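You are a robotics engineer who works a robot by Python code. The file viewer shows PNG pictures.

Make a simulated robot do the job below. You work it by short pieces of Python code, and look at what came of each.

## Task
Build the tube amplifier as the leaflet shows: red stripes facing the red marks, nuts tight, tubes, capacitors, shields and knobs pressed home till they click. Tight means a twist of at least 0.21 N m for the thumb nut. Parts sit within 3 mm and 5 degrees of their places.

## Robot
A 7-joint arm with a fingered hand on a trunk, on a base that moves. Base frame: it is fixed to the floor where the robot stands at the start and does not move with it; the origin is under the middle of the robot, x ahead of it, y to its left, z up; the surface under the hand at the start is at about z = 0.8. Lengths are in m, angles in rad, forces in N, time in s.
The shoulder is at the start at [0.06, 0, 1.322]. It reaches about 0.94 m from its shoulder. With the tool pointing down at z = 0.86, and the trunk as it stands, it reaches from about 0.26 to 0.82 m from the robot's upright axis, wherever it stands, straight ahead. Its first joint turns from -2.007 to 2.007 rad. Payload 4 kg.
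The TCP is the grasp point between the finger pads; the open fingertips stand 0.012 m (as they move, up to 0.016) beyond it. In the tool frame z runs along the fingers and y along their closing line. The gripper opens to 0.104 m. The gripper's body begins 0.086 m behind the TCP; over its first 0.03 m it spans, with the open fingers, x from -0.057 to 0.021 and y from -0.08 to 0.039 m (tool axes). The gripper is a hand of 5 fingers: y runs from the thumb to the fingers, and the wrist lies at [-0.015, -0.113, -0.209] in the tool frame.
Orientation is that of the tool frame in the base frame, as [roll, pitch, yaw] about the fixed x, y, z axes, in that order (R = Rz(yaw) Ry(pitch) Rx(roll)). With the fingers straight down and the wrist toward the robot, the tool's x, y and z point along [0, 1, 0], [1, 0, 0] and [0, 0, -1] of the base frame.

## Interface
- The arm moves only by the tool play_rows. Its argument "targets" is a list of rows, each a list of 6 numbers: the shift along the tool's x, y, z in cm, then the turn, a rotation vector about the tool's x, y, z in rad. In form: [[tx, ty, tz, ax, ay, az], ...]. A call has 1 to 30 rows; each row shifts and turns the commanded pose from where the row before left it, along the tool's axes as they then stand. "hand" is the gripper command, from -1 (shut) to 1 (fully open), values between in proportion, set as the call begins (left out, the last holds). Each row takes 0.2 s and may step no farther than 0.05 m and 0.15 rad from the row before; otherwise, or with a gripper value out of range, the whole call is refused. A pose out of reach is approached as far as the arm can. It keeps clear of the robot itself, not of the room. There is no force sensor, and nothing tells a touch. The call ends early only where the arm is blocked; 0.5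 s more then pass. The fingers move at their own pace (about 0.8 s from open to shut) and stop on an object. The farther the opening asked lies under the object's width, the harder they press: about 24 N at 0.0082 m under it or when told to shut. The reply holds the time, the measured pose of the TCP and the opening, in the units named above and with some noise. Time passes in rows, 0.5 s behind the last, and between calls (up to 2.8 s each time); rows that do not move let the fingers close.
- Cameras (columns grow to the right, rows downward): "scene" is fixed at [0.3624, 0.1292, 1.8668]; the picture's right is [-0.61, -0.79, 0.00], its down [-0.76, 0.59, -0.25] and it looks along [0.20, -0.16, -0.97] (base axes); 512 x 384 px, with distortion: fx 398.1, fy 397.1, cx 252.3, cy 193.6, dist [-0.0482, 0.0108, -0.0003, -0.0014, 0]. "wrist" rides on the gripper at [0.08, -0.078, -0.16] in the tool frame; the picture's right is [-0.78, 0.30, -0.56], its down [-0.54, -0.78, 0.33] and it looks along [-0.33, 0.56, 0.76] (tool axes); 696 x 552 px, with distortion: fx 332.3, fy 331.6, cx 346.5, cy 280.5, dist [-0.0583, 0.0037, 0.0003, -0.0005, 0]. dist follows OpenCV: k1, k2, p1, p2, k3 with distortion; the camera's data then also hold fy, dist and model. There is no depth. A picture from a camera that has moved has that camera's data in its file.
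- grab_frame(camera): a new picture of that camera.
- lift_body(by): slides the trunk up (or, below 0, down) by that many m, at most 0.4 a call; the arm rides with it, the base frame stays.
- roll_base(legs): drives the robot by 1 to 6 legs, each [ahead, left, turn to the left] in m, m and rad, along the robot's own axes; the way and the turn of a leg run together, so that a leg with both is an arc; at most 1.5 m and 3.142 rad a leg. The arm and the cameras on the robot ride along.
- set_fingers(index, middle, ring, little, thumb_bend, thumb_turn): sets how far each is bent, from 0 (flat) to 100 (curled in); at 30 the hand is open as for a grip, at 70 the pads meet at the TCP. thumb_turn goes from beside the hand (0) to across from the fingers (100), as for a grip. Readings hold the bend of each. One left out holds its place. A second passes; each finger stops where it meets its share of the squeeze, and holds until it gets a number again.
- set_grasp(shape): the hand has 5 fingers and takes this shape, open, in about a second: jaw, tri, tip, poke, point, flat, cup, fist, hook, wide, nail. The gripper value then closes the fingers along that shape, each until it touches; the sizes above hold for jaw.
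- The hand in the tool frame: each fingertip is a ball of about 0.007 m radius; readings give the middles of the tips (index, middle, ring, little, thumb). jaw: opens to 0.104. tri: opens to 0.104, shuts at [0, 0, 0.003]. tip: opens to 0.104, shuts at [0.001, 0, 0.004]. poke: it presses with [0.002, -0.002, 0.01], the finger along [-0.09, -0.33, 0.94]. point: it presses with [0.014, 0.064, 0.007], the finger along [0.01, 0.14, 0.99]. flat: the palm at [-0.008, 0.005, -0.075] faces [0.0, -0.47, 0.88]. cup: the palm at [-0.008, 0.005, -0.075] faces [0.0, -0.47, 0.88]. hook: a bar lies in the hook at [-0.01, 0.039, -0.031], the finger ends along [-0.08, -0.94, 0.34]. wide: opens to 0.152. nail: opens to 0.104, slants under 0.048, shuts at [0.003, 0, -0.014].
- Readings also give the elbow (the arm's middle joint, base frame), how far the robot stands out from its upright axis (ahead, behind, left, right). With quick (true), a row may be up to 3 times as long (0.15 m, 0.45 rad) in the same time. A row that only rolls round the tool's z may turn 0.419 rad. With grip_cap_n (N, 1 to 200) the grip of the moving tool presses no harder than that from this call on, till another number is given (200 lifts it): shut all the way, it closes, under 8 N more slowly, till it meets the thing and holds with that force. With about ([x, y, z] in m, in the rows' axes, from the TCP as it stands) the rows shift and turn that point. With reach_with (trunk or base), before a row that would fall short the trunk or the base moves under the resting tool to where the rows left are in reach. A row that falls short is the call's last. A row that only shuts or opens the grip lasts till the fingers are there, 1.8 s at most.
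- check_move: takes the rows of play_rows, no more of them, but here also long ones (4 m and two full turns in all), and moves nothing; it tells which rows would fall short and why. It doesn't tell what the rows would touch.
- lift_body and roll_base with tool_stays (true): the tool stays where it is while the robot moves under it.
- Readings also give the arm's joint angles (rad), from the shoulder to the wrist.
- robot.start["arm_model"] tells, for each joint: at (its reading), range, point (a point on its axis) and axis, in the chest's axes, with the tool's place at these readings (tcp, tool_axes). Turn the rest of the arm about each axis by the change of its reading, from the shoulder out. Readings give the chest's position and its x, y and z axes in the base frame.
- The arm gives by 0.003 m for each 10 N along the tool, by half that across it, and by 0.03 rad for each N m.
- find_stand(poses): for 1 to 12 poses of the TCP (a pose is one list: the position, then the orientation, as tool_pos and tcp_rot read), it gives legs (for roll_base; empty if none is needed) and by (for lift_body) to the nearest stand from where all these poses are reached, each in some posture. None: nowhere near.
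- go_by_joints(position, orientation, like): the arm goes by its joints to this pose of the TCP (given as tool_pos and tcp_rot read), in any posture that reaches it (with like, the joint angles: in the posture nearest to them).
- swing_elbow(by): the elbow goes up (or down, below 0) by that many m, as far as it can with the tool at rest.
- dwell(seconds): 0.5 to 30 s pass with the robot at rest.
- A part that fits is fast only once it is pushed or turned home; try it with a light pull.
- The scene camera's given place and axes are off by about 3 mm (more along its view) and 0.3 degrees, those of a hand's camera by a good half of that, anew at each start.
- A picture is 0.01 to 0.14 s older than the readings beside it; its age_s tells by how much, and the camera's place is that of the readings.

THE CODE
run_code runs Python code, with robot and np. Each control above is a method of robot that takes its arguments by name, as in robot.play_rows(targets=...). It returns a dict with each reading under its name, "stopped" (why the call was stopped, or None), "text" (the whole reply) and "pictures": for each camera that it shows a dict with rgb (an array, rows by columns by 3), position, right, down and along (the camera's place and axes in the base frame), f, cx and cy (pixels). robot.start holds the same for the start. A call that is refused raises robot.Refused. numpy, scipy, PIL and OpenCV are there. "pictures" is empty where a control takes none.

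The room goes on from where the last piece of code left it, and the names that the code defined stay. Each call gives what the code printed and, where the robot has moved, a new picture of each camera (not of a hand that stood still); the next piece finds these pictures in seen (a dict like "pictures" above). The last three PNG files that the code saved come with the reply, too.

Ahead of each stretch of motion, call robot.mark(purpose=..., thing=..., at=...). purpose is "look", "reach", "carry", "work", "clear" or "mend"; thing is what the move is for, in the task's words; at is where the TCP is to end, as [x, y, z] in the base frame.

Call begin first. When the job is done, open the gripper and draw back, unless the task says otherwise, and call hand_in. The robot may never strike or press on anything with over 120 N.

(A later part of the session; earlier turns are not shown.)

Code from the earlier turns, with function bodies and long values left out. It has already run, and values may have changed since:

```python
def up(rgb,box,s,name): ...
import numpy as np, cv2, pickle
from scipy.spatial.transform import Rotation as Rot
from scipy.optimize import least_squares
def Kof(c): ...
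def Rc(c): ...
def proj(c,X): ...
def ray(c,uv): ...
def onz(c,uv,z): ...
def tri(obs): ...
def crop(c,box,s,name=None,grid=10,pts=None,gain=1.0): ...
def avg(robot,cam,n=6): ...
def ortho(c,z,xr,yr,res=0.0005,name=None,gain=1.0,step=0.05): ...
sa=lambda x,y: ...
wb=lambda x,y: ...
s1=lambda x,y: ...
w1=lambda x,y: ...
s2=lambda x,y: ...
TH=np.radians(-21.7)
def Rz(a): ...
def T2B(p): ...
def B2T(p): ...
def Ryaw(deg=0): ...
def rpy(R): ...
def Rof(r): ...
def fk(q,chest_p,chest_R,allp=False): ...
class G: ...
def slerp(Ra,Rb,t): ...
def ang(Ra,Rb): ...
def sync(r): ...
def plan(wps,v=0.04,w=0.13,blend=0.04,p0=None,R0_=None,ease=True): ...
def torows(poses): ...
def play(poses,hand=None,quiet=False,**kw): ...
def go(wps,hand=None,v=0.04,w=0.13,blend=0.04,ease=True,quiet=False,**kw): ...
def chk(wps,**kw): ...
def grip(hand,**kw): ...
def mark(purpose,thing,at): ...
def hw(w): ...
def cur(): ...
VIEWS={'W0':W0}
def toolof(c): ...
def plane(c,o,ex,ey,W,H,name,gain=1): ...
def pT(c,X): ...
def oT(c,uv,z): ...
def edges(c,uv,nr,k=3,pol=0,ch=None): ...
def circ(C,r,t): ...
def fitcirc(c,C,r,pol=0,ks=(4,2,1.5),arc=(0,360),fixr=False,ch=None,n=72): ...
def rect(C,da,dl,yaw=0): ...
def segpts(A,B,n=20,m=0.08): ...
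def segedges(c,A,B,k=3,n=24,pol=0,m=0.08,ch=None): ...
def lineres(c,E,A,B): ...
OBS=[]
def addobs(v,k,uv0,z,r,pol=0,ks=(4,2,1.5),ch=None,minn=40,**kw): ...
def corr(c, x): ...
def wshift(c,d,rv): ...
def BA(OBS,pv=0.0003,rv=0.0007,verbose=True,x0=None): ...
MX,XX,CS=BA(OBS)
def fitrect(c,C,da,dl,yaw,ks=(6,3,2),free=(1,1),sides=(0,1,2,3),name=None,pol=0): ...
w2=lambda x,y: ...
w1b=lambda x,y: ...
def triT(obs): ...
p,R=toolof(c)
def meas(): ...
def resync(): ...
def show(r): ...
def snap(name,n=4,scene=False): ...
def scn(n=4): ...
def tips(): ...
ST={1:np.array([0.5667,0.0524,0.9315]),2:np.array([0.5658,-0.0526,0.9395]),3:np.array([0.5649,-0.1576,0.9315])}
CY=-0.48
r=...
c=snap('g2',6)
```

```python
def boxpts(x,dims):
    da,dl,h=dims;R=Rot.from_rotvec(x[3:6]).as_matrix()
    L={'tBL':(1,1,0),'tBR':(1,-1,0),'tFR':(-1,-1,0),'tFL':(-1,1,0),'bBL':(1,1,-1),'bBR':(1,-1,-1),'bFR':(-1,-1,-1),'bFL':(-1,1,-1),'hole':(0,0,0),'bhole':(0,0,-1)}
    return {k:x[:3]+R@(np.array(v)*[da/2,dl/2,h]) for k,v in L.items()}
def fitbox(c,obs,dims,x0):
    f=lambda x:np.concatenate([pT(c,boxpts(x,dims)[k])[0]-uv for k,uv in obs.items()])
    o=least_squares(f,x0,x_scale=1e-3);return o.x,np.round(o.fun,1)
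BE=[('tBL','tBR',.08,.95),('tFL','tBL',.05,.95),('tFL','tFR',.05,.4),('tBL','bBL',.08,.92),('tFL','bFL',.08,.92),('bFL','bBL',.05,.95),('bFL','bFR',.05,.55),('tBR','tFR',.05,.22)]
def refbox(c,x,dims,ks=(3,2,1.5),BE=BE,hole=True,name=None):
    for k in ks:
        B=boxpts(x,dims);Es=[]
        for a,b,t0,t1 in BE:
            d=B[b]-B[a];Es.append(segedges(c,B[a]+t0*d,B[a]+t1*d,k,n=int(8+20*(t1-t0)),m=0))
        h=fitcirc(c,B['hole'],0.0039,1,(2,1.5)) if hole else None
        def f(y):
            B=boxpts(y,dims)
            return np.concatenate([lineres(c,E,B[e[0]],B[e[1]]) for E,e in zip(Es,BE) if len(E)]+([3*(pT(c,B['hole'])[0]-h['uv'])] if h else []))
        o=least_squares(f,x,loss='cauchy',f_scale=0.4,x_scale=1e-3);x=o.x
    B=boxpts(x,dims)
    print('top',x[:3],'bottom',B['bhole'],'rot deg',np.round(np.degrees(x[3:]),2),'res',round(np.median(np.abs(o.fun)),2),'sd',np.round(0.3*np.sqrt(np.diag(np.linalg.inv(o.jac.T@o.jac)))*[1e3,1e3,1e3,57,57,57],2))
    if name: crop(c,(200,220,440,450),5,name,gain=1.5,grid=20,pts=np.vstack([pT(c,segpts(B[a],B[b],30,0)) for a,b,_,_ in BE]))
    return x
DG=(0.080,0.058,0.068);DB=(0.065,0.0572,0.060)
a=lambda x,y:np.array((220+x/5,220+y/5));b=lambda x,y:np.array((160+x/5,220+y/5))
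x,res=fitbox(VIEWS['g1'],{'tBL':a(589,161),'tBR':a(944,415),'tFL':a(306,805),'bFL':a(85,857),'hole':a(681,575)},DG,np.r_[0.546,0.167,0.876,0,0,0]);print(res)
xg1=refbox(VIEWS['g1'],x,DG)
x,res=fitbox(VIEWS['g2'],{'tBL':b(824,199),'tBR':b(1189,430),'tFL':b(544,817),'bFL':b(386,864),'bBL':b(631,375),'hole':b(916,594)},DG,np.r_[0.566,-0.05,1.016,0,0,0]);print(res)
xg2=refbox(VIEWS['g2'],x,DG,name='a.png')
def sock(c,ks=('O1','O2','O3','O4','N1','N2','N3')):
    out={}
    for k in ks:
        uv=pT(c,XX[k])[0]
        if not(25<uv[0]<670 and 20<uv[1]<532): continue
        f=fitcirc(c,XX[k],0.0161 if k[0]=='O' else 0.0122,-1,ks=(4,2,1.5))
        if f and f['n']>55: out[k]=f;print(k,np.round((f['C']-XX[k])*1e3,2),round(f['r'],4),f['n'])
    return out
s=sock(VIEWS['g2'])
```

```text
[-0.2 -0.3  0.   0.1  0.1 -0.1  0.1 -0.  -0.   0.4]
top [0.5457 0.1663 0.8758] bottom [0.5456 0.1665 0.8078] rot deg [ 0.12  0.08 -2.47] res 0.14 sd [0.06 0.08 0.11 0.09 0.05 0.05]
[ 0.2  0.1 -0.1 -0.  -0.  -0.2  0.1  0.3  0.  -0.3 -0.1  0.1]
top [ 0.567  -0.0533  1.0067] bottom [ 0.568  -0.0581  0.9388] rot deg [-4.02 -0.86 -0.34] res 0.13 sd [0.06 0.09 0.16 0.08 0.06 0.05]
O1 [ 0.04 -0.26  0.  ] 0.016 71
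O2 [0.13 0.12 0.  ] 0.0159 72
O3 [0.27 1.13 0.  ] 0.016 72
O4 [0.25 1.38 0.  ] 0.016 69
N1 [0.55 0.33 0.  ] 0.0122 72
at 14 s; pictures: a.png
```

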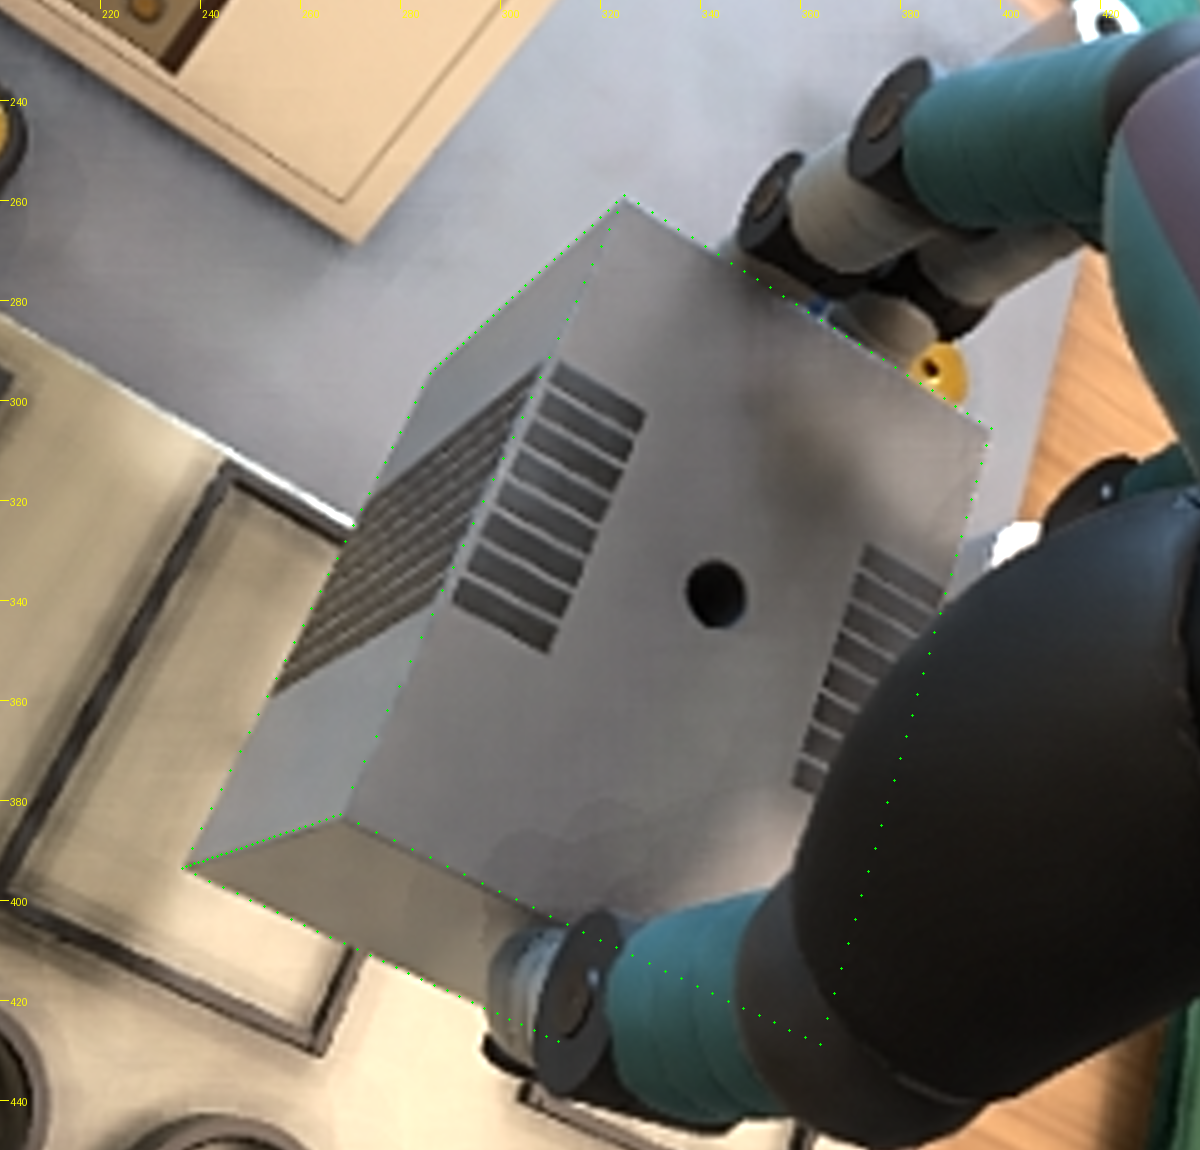

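```python
for k,f in s.items(): OBS.append(('g2',k,f['uv']))
addobs('g2','nutA',(82,171),0.8236,0.003,1,(2,1))
addobs('g1','nutA',(347,219),0.8236,0.003,1,(2,1));addobs('g1','Tb1',(189,325),0.8684,0.004,1,(2,1.5))
addobs('g1','O1',(448,489),0.872,0.016,-1);addobs('g1','O2',(503,509),0.872,0.016,-1)
MX,XX,CS=BA(OBS)
for v in CS: CS[v]['rgb']=VIEWS[v]['rgb']
xg2=refbox(CS['g2'],xg2,DG)
for k,(a_,b_,c_) in {'st1':((775,138),(207,106),(565,157)),'st2':((1005,408),(599,352),(980,408)),'st3':((1206,683),(945,591),(1290,629)),
  'sb1':((712,244),(232,281),(532,301)),'sb2':((905,488),(574,494),(868,507)),'sb3':((1092,722),(878,683),(1151,678)),'chBL':((735,84),(199,90),(472,82))}.items():
    print(k,*triT([('W0',wb(*a_)),('W1',w1b(*b_)),('W2',w2(*c_))]))
crop(CS['g2'],(60,240,220,380),8,'a.png',gain=1.5,pts=pT(CS['g2'],[ST[1],ST[1]-[0,0,0.0735]]))
```

```text
g2 nutA [0.6639 0.177  0.8236] 0.0031 0.05 72
g1 nutA [0.6634 0.1769 0.8236] 0.003 0.06 72
g1 Tb1 [0.5132 0.2429 0.8684] 0.0039 0.09 72
g1 O1 [0.4906 0.0777 0.872 ] 0.016 0.06 72
g1 O2 [0.4902 0.0258 0.872 ] 0.016 0.07 62
mount [ 0.6223  0.0307 -0.1927] [ 0.4016 -0.1773 -0.0268] sd [1.8356 1.6984 1.7365] [0.15   0.0742 0.0929] cost 14.148046217083966
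SW1 [-1.59 -1.89 -2.17] [-0.079  0.181 -0.107] rms 0.06
W0 [-1.43 -0.17 -0.16] [ 0.006  0.01  -0.019] rms 0.03
W1 [ 0.82 -0.17  0.53] [-0.012 -0.099  0.027] rms 0.03
W2 [-0.02  0.02 -0.39] [ 0.02  -0.009  0.002] rms 0.06
W3 [-0.16 -0.14  0.1 ] [-0.018  0.014  0.023] rms 0.04
g1 [ 0.26  0.17 -0.13] [ 0.015 -0.01  -0.018] rms 0.03
g2 [-0.08 -0.02  1.06] [-0.033  0.022 -0.008] rms 0.06
N1 [0.4314 0.0037 0.8669]
N2 [ 0.4309 -0.0514  0.8669]
N3 [ 0.4305 -0.1064  0.8669]
O1 [0.4901 0.0783 0.8719]
O2 [0.4896 0.0263 0.8719]
O3 [ 0.4884 -0.1298  0.8719]
O4 [ 0.4879 -0.1818  0.8719]
Tb1 [0.5129 0.2434 0.8679]
Tg [0.5449 0.1672 0.8759]
nutA [0.6628 0.1772 0.8229]
shA [0.4456 0.1749 0.8678]
shB [ 0.684  -0.2077  0.8674]
shC [ 0.8659 -0.1894  0.8672]
top [ 0.5661 -0.0533  1.0076] bottom [ 0.5668 -0.0581  0.9397] rot deg [-4.11 -0.65 -0.36] res 0.13 sd [0.06 0.09 0.16 0.08 0.06 0.05]
st1 [0.5667 0.053  0.9303] [[0.5, -0.5], [-0.4, 0.8], [-0.0, -0.1]]
st2 [ 0.565  -0.0526  0.9394] [[0.2, -0.2], [0.1, -0.1], [-0.4, 0.5]]
st3 [ 0.5643 -0.1574  0.9327] [[0.1, -0.3], [0.0, 0.2], [-0.0, 0.2]]
sb1 [0.564  0.0518 0.8616] [[0.2, 0.1], [-0.0, -0.0], [-0.3, 0.0]]
sb2 [ 0.5649 -0.0525  0.8586] [[0.1, -0.1], [-0.1, 0.2], [0.0, -0.1]]
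sb3 [ 0.564  -0.1576  0.8589] [[0.1, -0.2], [-0.1, 0.2], [0.0, -0.0]]
chBL [0.6128 0.1007 0.8575] [[-0.4, -0.4], [0.1, -0.0], [0.7, 0.4]]
at 14 s; pictures: a.png
```

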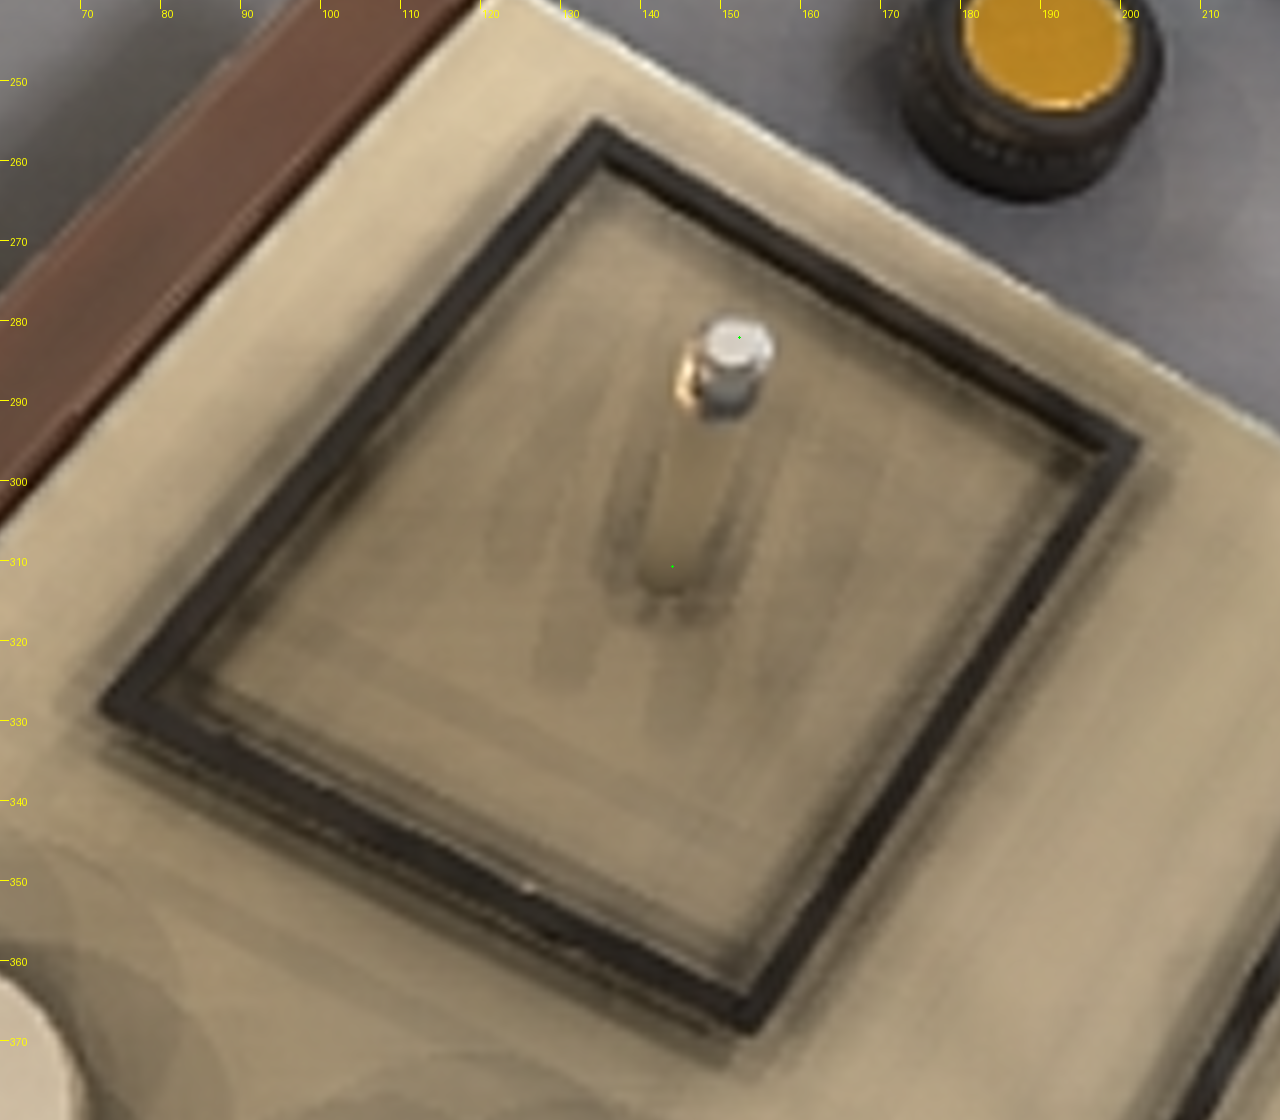

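```python
ST={1:np.array([0.5656,0.0525,0.9315]),2:np.array([0.5647,-0.0525,0.9395]),3:np.array([0.5638,-0.1575,0.9315])}
RT=Rz(TH)
def inhand(c,pos,Robj):
    p,R=c['tool'];return R.T@(T2B(pos)-p),R.T@RT@Robj
def toolfor(ih,pos,Robj):
    R=RT@Robj@ih[1].T;return B2T(T2B(pos)-R@ih[0]),R
def rv(x): return Rot.from_rotvec(x).as_matrix()
c=VIEWS['g2']=corr(VIEWS['g2'],MX);x=refbox(c,xg2,DG)
ih=inhand(c,boxpts(x,DG)['bhole'],rv(x[3:]));print(ih[0])
Rch=Rz(np.radians(CY))
p,R=toolfor(ih,ST[2]+[0,0,0.004],Rch);print(p)
r=go([(cur()+[0,0,0.003],None),(p,R)],v=0.006,w=0.04,blend=0.002,ease=False);tips()
c=snap('g3',4)
def predbox(c,ih,dims):
    p,R=c['tool'];Ro=RT.T@R@ih[1];b=B2T(p+R@ih[0]);return np.r_[b+Ro@[0,0,dims[2]],Rot.from_matrix(Ro).as_rotvec()]
x=refbox(c,predbox(c,ih,DG),DG,ks=(5,3,2,1.5),name='a.png');s=sock(c)
ih=inhand(c,boxpts(x,DG)['bhole'],rv(x[3:]));print(ih[0])
```

```text
top [ 0.5662 -0.0531  1.0065] bottom [ 0.567  -0.058   0.9387] rot deg [-4.08 -0.67 -0.35] res 0.13 sd [0.06 0.09 0.16 0.08 0.06 0.05]
[-0.0038  0.0002  0.0636]
[ 0.5652 -0.0533  1.0073]
t 15.1 cmd [ 0.5652 -0.0533  1.0073] err mm [ 1.38 -0.44 -0.32] deg [-0.11 -0.19  0.17] w 0.0734 q [ 0.44  0.86  0.05  2.04 -0.72 -0.42  0.36] stop None
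[41.0, 41.0, 100.0, 100.0, 45.0, 100.0] [[0.0089, 0.0447, 0.0042], [-0.0082, 0.0453, 0.0043], [-0.0013, -0.0439, 0.0024]]
top [ 0.5661 -0.053   1.011 ] bottom [ 0.5663 -0.055   0.943 ] rot deg [-1.65 -0.14  0.89] res 0.1 sd [0.06 0.07 0.13 0.07 0.06 0.05]
O1 [-0.5   0.22  0.  ] 0.016 72
O2 [-0.4   0.28  0.  ] 0.016 72
O3 [-0.24  0.33  0.  ] 0.0161 72
O4 [-0.08  0.19  0.  ] 0.016 71
N1 [-0.4   0.23  0.  ] 0.0122 72
[-0.0058  0.0002  0.0637]
at 15 s; pictures: scene, wrist, a.png
```

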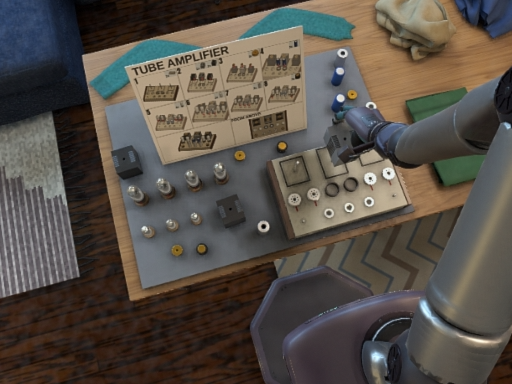

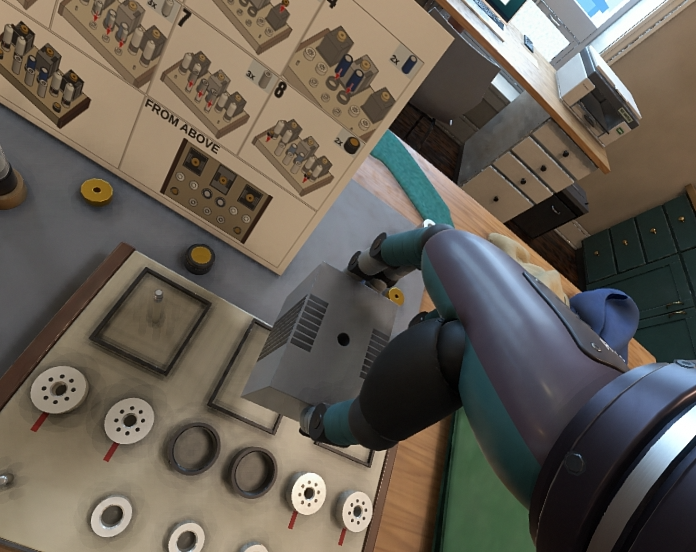

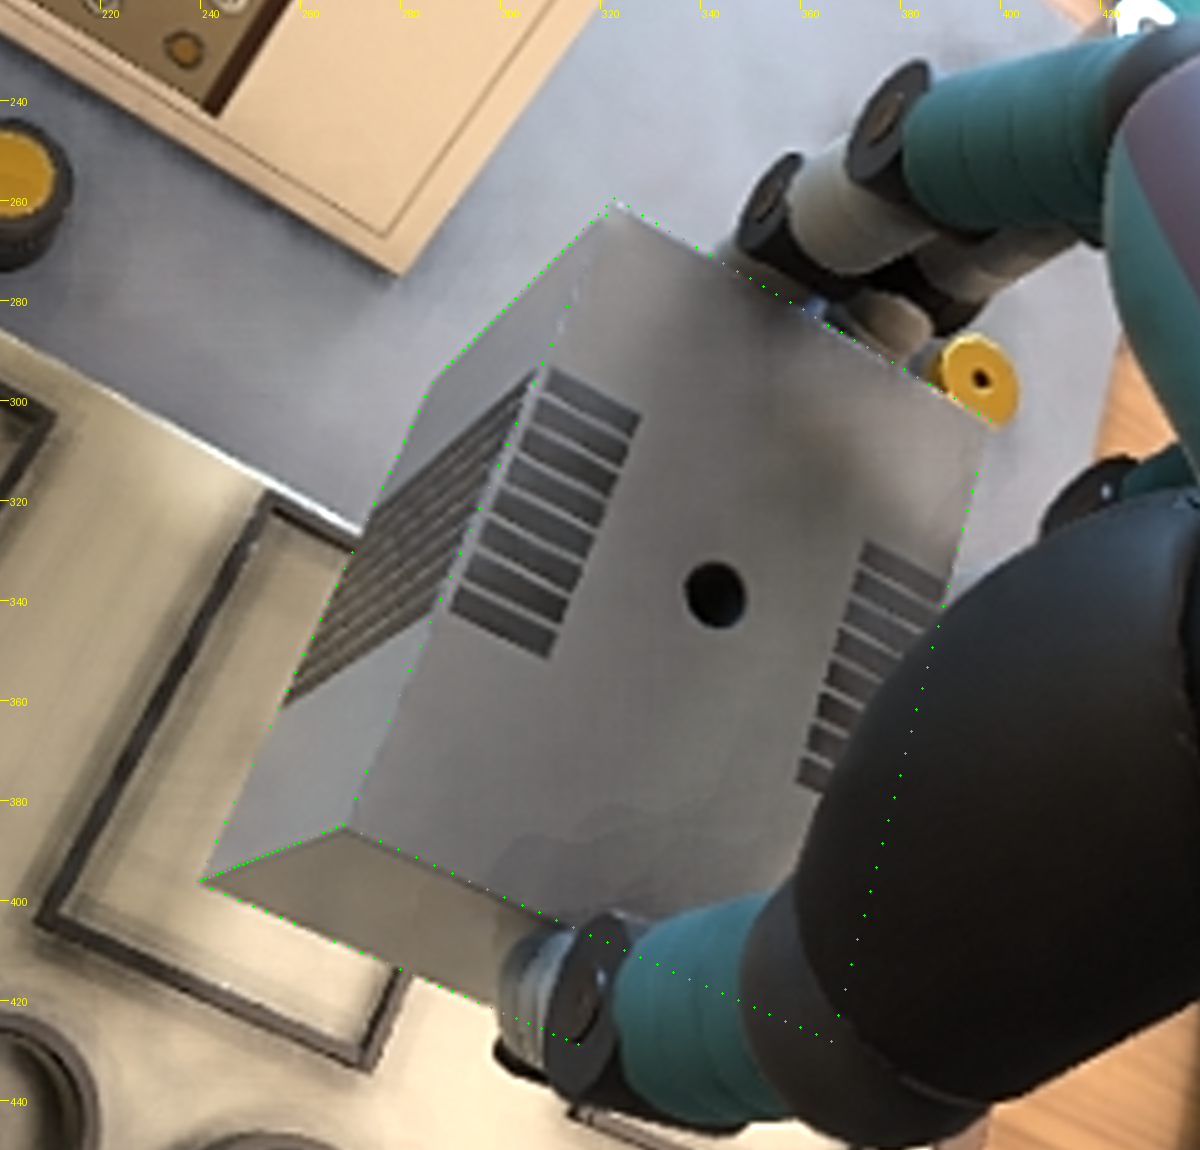

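```python
def socoff(s): return np.mean([f['C']-XX[k] for k,f in s.items()],0)
def correct(c,pos,Robj,tpos,tR):
    """command pose that takes an object seen at pos,Robj to tpos,tR (tracking offset kept)"""
    D=tR@Robj.T;p=cur();return np.array(tpos)+D@(p-pos),RT@D@RT.T@G.R
off=socoff(s)
p,R=correct(c,boxpts(x,DG)['bhole'],rv(x[3:]),ST[2]+off+[0,0,0.002],Rch);print(p)
r=go([(p,R)],v=0.003,w=0.02,ease=False);tips()
c=snap('g4',4)
x=refbox(c,predbox(c,ih,DG),DG,ks=(5,3,2,1.5));s=sock(c)
ih=inhand(c,boxpts(x,DG)['bhole'],rv(x[3:]));print(ih[0],(boxpts(x,DG)['bhole']-ST[2]-socoff(s))*1e3)
```

```text
[ 0.5635 -0.0524  1.0058]
t 16.0 cmd [ 0.5635 -0.0524  1.0058] err mm [ 1.12  0.82 -0.84] deg [-0.03  0.04  0.48] w 0.0706 q [ 0.47  0.87  0.07  2.04 -0.74 -0.42  0.39] stop None
[41.0, 40.0, 100.0, 100.0, 48.0, 99.0] [[0.0089, 0.0447, 0.0042], [-0.0082, 0.0453, 0.0043], [0.0002, -0.0441, 0.003]]
top [ 0.5644 -0.0506  1.0089] bottom [ 0.5639 -0.0506  0.9409] rot deg [-0.05  0.44 -0.86] res 0.11 sd [0.06 0.06 0.16 0.07 0.06 0.05]
O1 [-1.1   1.16  0.  ] 0.016 72
O2 [-1.03  1.14  0.  ] 0.016 72
O3 [-0.84  1.04  0.  ] 0.0161 72
O4 [-0.75  0.9   0.  ] 0.016 69
N1 [-1.1   1.09  0.  ] 0.0123 72
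[-0.0055  0.0003  0.0638] [0.1728 0.8045 1.4063]
at 16 s; pictures: scene, wrist
```

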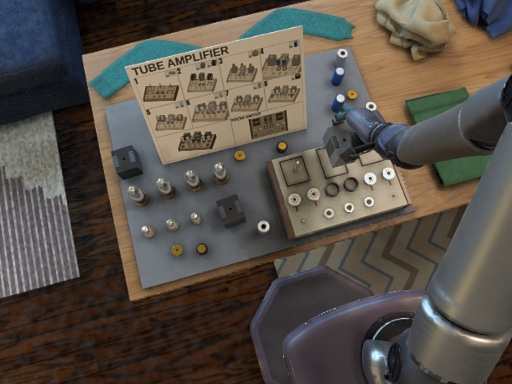

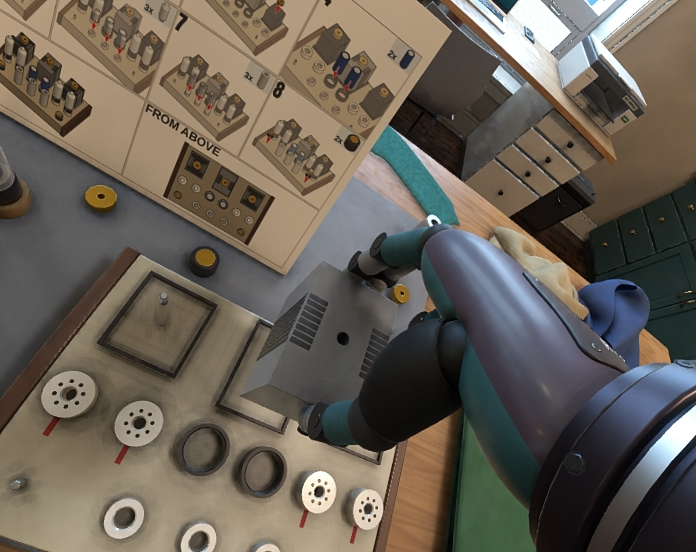

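```python
p0=cur()+[-0.0002,-0.0006,0]
r=go([(p0+[0,0,-0.002],None),(p0+[0,0,-0.016],None)],v=0.004,blend=0.001,ease=False);tips()
c=snap('g5',4)
x=refbox(c,predbox(c,ih,DG),DG,ks=(5,3,2,1.5));s=sock(c)
ih2=inhand(c,boxpts(x,DG)['bhole'],rv(x[3:]));print(ih2[0],(boxpts(x,DG)['bhole']-ST[2]-socoff(s))*1e3)
```

```text
t 17.4 cmd [ 0.5633 -0.053   0.9898] err mm [ 1.51 -0.06 -0.5 ] deg [-0.01 -0.1   0.5 ] w 0.0706 q [ 0.46  0.92  0.05  2.02 -0.72 -0.46  0.37] stop None
[41.0, 40.0, 100.0, 100.0, 48.0, 99.0] [[0.0089, 0.0447, 0.0042], [-0.0082, 0.0453, 0.0043], [-0.0009, -0.0426, 0.0032]]
top [ 0.5646 -0.052   0.9932] bottom [ 0.5643 -0.0524  0.9252] rot deg [-0.41  0.23 -0.87] res 0.15 sd [0.07 0.07 0.18 0.07 0.06 0.05]
O1 [0.04 0.43 0.  ] 0.016 72
O2 [0.05 0.51 0.  ] 0.016 72
O3 [0.09 0.57 0.  ] 0.0161 72
O4 [0.09 0.51 0.  ] 0.016 70
N1 [0.07 0.52 0.  ] 0.0122 72
[-0.0059  0.0003  0.0638] [ -0.456   -0.4479 -14.328 ]
at 17 s; pictures: scene, wrist
```

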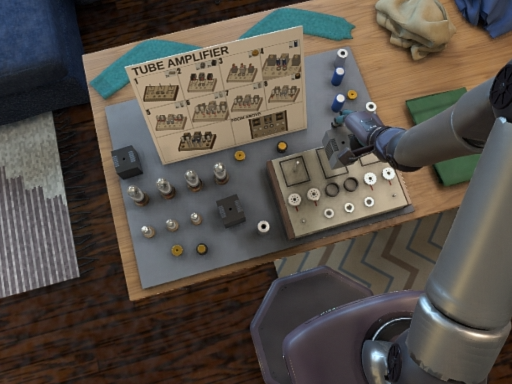

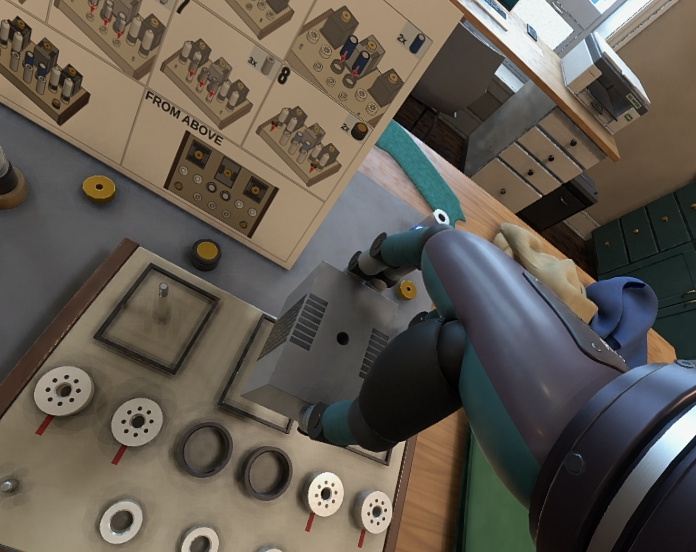

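```python
p0=cur()+[0.0003,0.0002,0];Rn=Rz(np.radians(0.35))@G.R
r=go([(p0+[0,0,-0.055],Rn)],v=0.014,ease=False,quiet=True) if False else None
poses=plan([(T2B(p0+[0,0,-0.058]),Rn)],v=0.014,ease=False)
poses+=plan([(T2B(p0+[0,0,-0.069]),Rn)],v=0.004,ease=False,p0=poses[-1][0],R0_=Rn)
r=play(poses);tips()
c=snap('g6',4)
x=refbox(c,predbox(c,ih2,DG),DG,ks=(5,3,2,1.5),name='a.png');s=sock(c)
ih3=inhand(c,boxpts(x,DG)['bhole'],rv(x[3:]));print(ih3[0],(boxpts(x,DG)['bhole']-ST[2]-socoff(s))*1e3)
```

```text
t 19.2 cmd [ 0.5636 -0.0528  0.9208] err mm [2.1  0.59 4.58] deg [ 0.08 -0.15  0.28] w 0.0705 q [ 0.4   1.12 -0.    1.92 -0.63 -0.56  0.3 ] stop None
[40.0, 41.0, 100.0, 100.0, 48.0, 99.0] [[0.0089, 0.0447, 0.0042], [-0.0092, 0.0449, 0.0039], [0.001, -0.0432, 0.0026]]
top [ 0.5655 -0.0505  0.9293] bottom [ 0.5649 -0.0525  0.8614] rot deg [-1.73  0.44 -1.48] res 0.15 sd [0.07 0.06 0.17 0.06 0.06 0.04]
O1 [0.04 1.18 0.  ] 0.016 57
O2 [0.04 1.08 0.  ] 0.016 72
O3 [0.04 0.98 0.  ] 0.016 72
[-0.0069 -0.      0.0636] [  0.171   -1.1075 -78.1186]
at 19 s; pictures: scene, wrist, a.png
```

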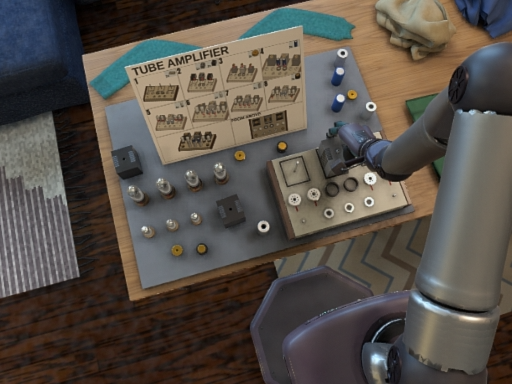

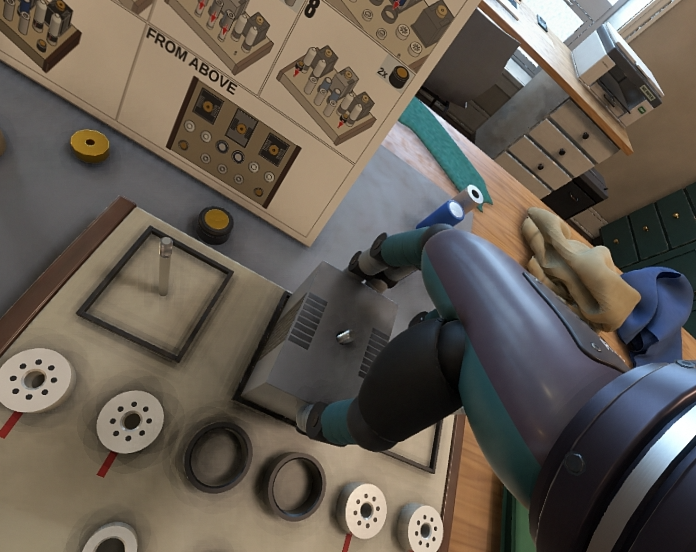

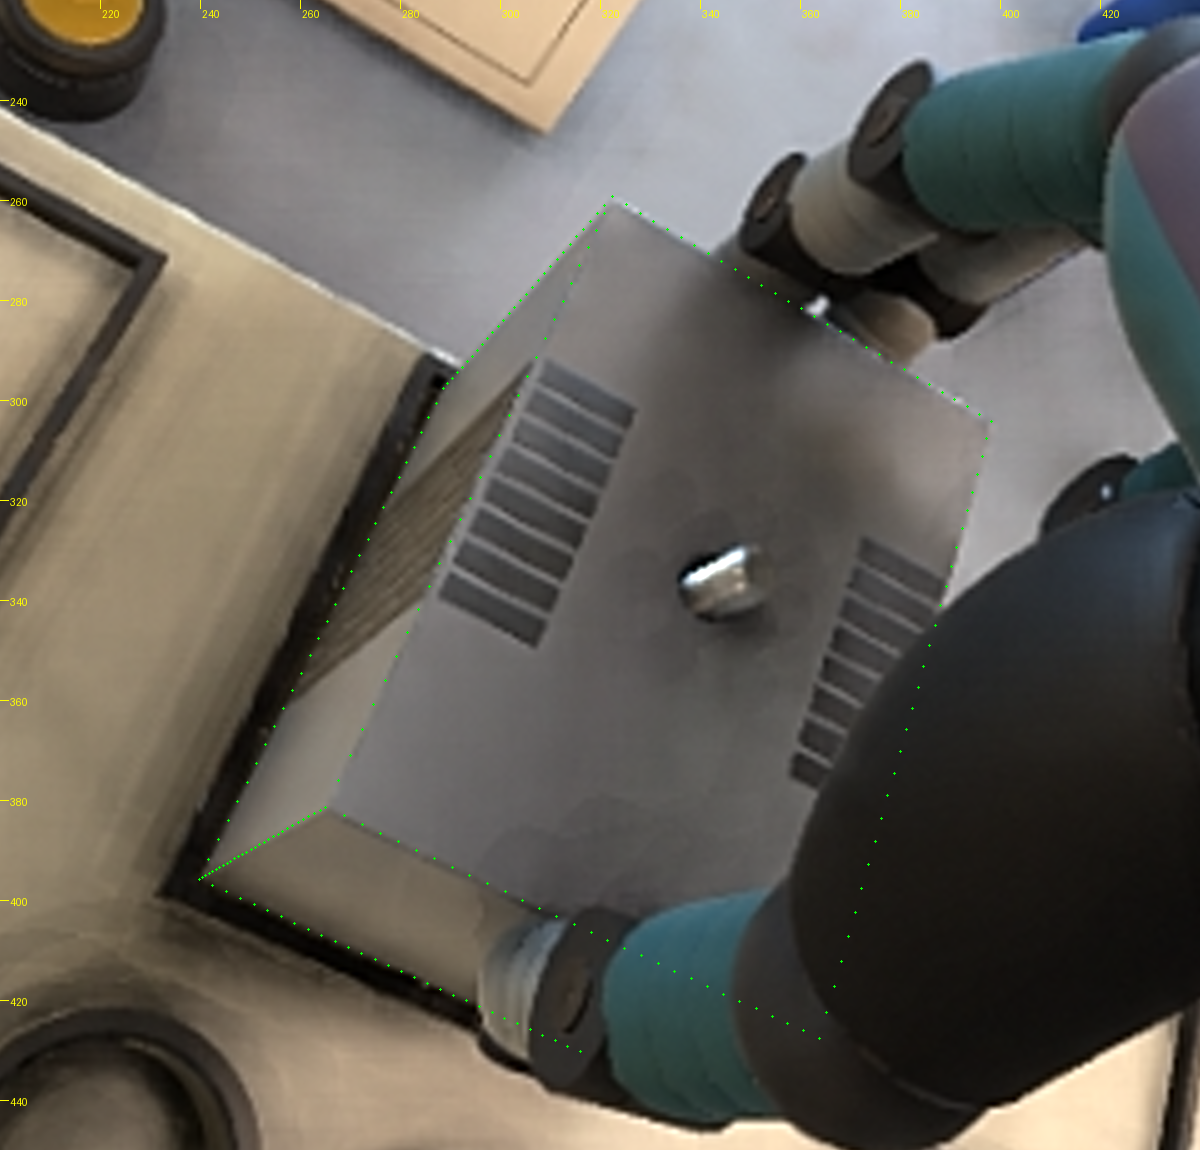

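```python
mark('mend','grey transformer',(0.5636,-0.0528,0.921))
off=socoff(s);b=boxpts(x,DG)['bhole']
p,R=correct(c,b,rv(x[3:]),np.r_[ST[2][:2]+off[:2],b[2]],Rch);print(p,cur())
poses=plan([(T2B(cur()+[0,0,0.005]),None)],v=0.005,ease=False)
poses+=[(T2B(p+[0,0,0.006]),R)]*2
poses+=plan([(T2B(p+[0,0,-0.0005]),R)],v=0.0025,ease=False,p0=poses[-1][0],R0_=R)
r=play(poses);tips()
c=snap('g7',4)
x=refbox(c,predbox(c,ih2,DG),DG,ks=(5,3,2,1.5),name='a.png',hole=False);s=sock(c)
ih3=inhand(c,boxpts(x,DG)['bhole'],rv(x[3:]));print(ih3[0],(boxpts(x,DG)['bhole']-ST[2]-socoff(s))*1e3)
```

```text
[ 0.563  -0.0536  0.9207] [ 0.5636 -0.0528  0.9208]
t 20.8 cmd [ 0.563  -0.0536  0.9202] err mm [ 2.19 -1.39  2.14] deg [ 0.01 -0.01  0.08] w 0.0711 q [ 0.45  1.13  0.02  1.91 -0.7  -0.56  0.32] stop None
[40.0, 41.0, 100.0, 100.0, 47.0, 99.0] [[0.0086, 0.0458, 0.0039], [-0.0092, 0.0449, 0.0039], [-0.0001, -0.0439, 0.0032]]
top [ 0.5652 -0.0541  0.925 ] bottom [ 0.5656 -0.0541  0.857 ] rot deg [ 0.05 -0.4  -0.47] res 0.16 sd [0.07 0.06 0.19 0.07 0.06 0.05]
O1 [ 0.58 -1.43  0.  ] 0.016 64
O2 [ 0.49 -1.46  0.  ] 0.016 72
O3 [ 0.12 -1.66  0.  ] 0.016 72
[-0.0078  0.0009  0.0649] [  0.5394  -0.073  -82.4797]
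at 21 s; pictures: scene, wrist, a.png
```

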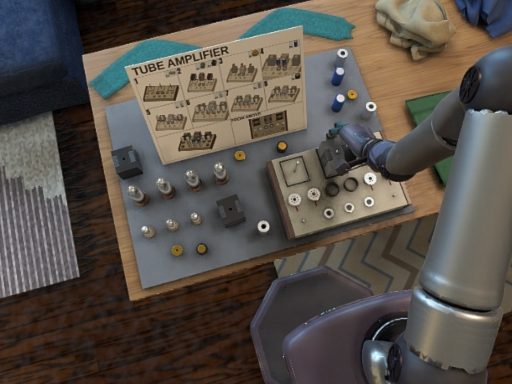

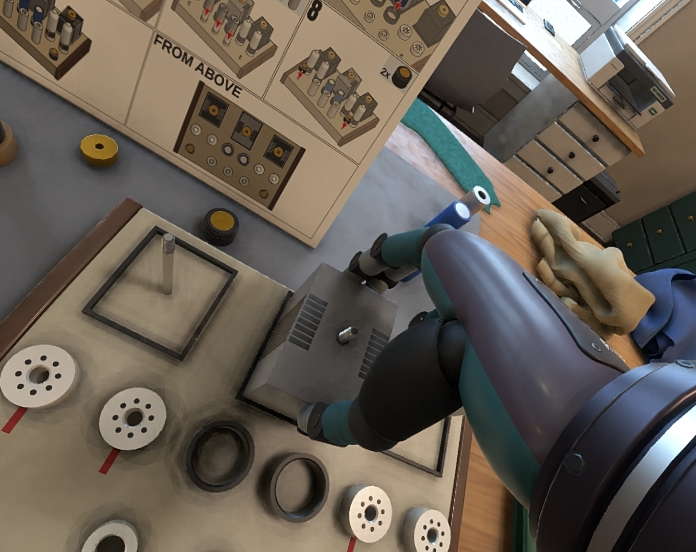

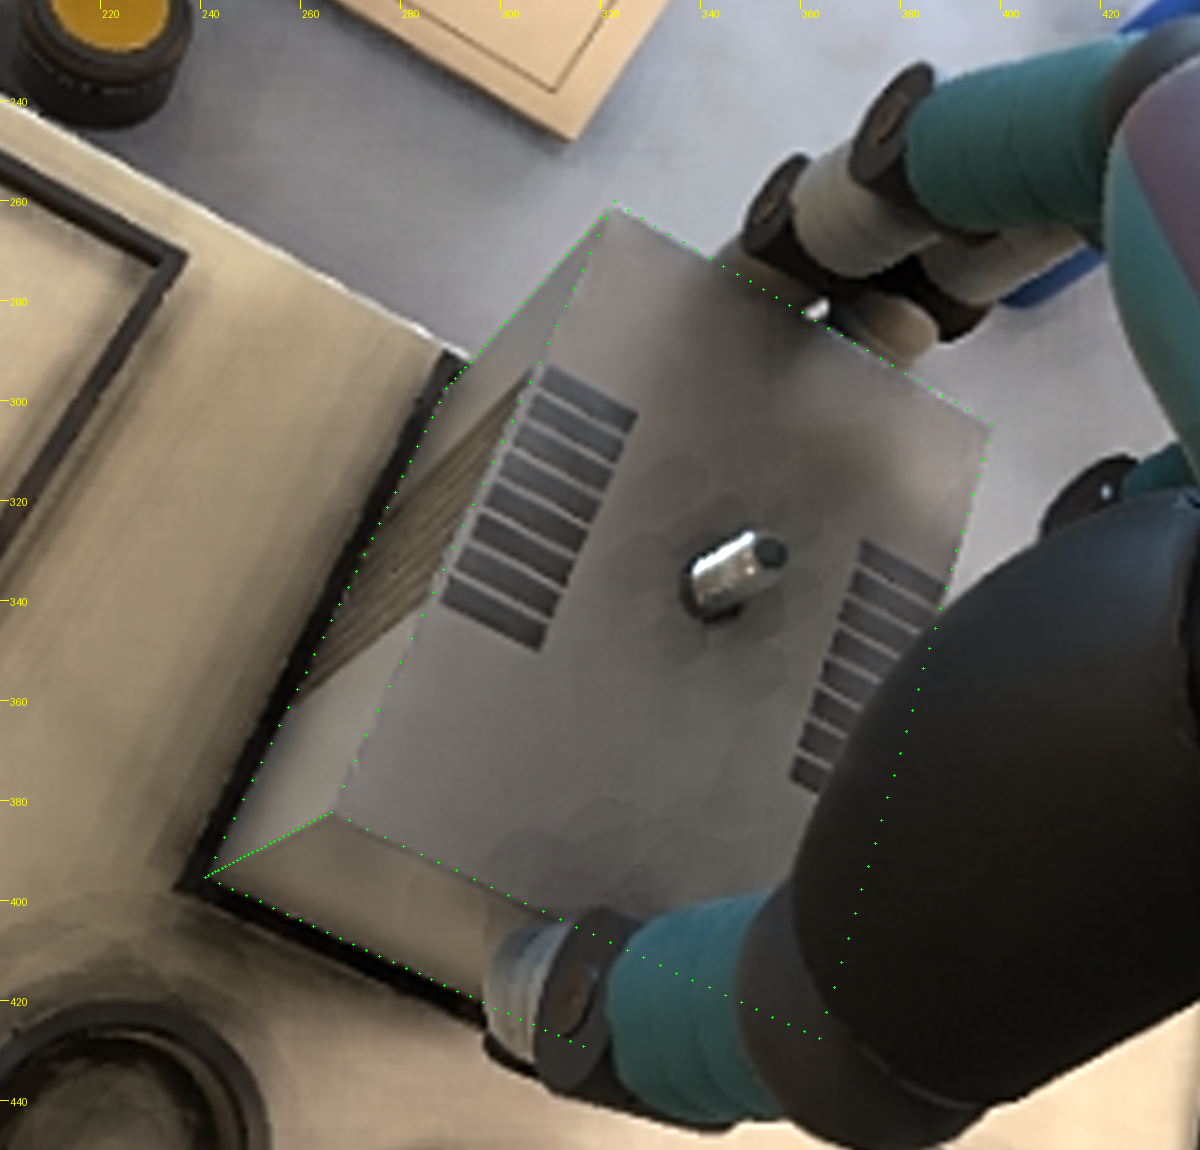

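```python
mark('clear','grey transformer',(0.563,-0.053,0.97))
r=grip(hw(0.097),quiet=True)
mark('reach','black transformer',(0.5129,0.2434,0.844))
r=go([((0.563,-0.053,0.985),None),((0.5115,0.2434,0.965),Ryaw(3.8)),((0.5115,0.2436,0.895),Ryaw(3.8))],hand=hw(0.090),blend=0.04);tips()
c=snap('b1',4)
print(fitrect(c,XX['Tb1'],0.065,0.0572,3.8,ks=(4,2,1.5))[:2], fitcirc(c,XX['Tb1'],0.0039,1,(3,2))['C'])
```

```text
t 25.9 cmd [0.5115 0.2436 0.895 ] err mm [-0.05 -0.33 -0.64] deg [ 0.43 -0.01  0.15] w 0.0892 q [-0.61  1.18 -0.04  1.98  0.42 -0.65  0.12] stop None
[35.0, 35.0, 95.0, 96.0, 36.0, 98.0] [[0.0082, 0.0517, 0.0037], [-0.009, 0.0511, 0.004], [0.0, -0.0527, 0.0034]]
(array([0.5126, 0.2425, 3.7843, 0.0648, 0.0579]), np.float64(0.07408876522445867)) [0.5127 0.2425 0.8679]
at 26 s; pictures: scene, wrist
```

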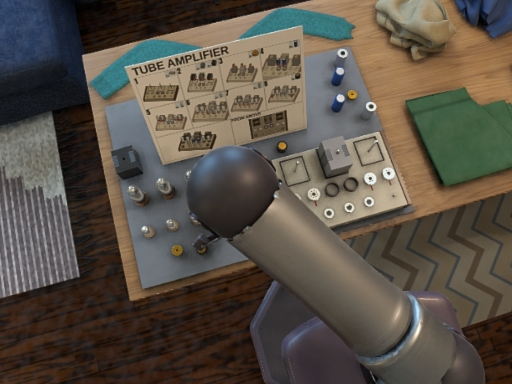

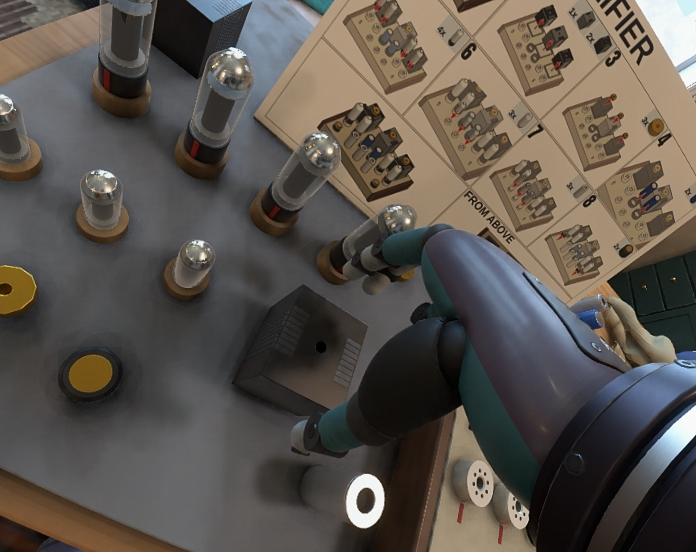

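```python
r=go([((0.5122,0.2434,0.844),Ryaw(3.8))],v=0.02,quiet=True)
r=grip(-1);tips();c=snap('b2',2)
xb=refbox(c,np.r_[XX['Tb1'],0,0,np.radians(3.8)],DB,ks=(5,3,2,1.5));ih=inhand(c,boxpts(xb,DB)['bhole'],rv(xb[3:]));print(ih[0])
mark('carry','black transformer',(0.5638,-0.1575,0.90))
poses=[(T2B(cur()+[0,0,z]),G.R) for z in(0.003,0.010,0.024)]
poses+=plan([(T2B((0.5122,0.2434,1.005)),Ryaw(3)),(T2B((0.562,-0.05,1.008)),Ryaw(CY)),(T2B((0.562,-0.1572,1.005)),Ryaw(CY)),(T2B((0.562,-0.1572,0.987)),Ryaw(CY))],v=0.035,blend=0.06,p0=poses[-1][0])
r=play(poses);tips()
c=snap('b3',4)
crop(c,(160,220,440,480),5,'b.png',gain=1.6,grid=20)
```

```text
t 29.2 cmd [0.5122 0.2434 0.844 ] err mm [-0.32 -0.69  1.12] deg [0.38 0.06 0.11] w 0.0598 q [-0.6   1.34 -0.04  1.88  0.41 -0.7   0.14] stop None
[44.0, 44.0, 97.0, 98.0, 49.0, 100.0] [[0.0083, 0.04, 0.0043], [-0.0085, 0.0402, 0.0039], [0.0002, -0.035, 0.0026]]
top [0.5122 0.2429 0.8694] bottom [0.5127 0.2433 0.8094] rot deg [ 0.4  -0.51  4.16] res 0.23 sd [0.09 0.08 0.17 0.08 0.08 0.08]
[0.0003 0.0009 0.0357]
t 33.7 cmd [ 0.562  -0.1572  0.987 ] err mm [ 2.91 -0.24 -0.81] deg [-0.11 -0.25  0.28] w 0.0551 q [ 0.72  0.96  0.12  1.89 -0.93 -0.37  0.31] stop None
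[45.0, 45.0, 100.0, 100.0, 52.0, 100.0] [[0.0088, 0.0392, 0.0045], [-0.0085, 0.0402, 0.0039], [0.0002, -0.035, 0.0026]]
at 34 s; pictures: scene, wrist, b.png
```

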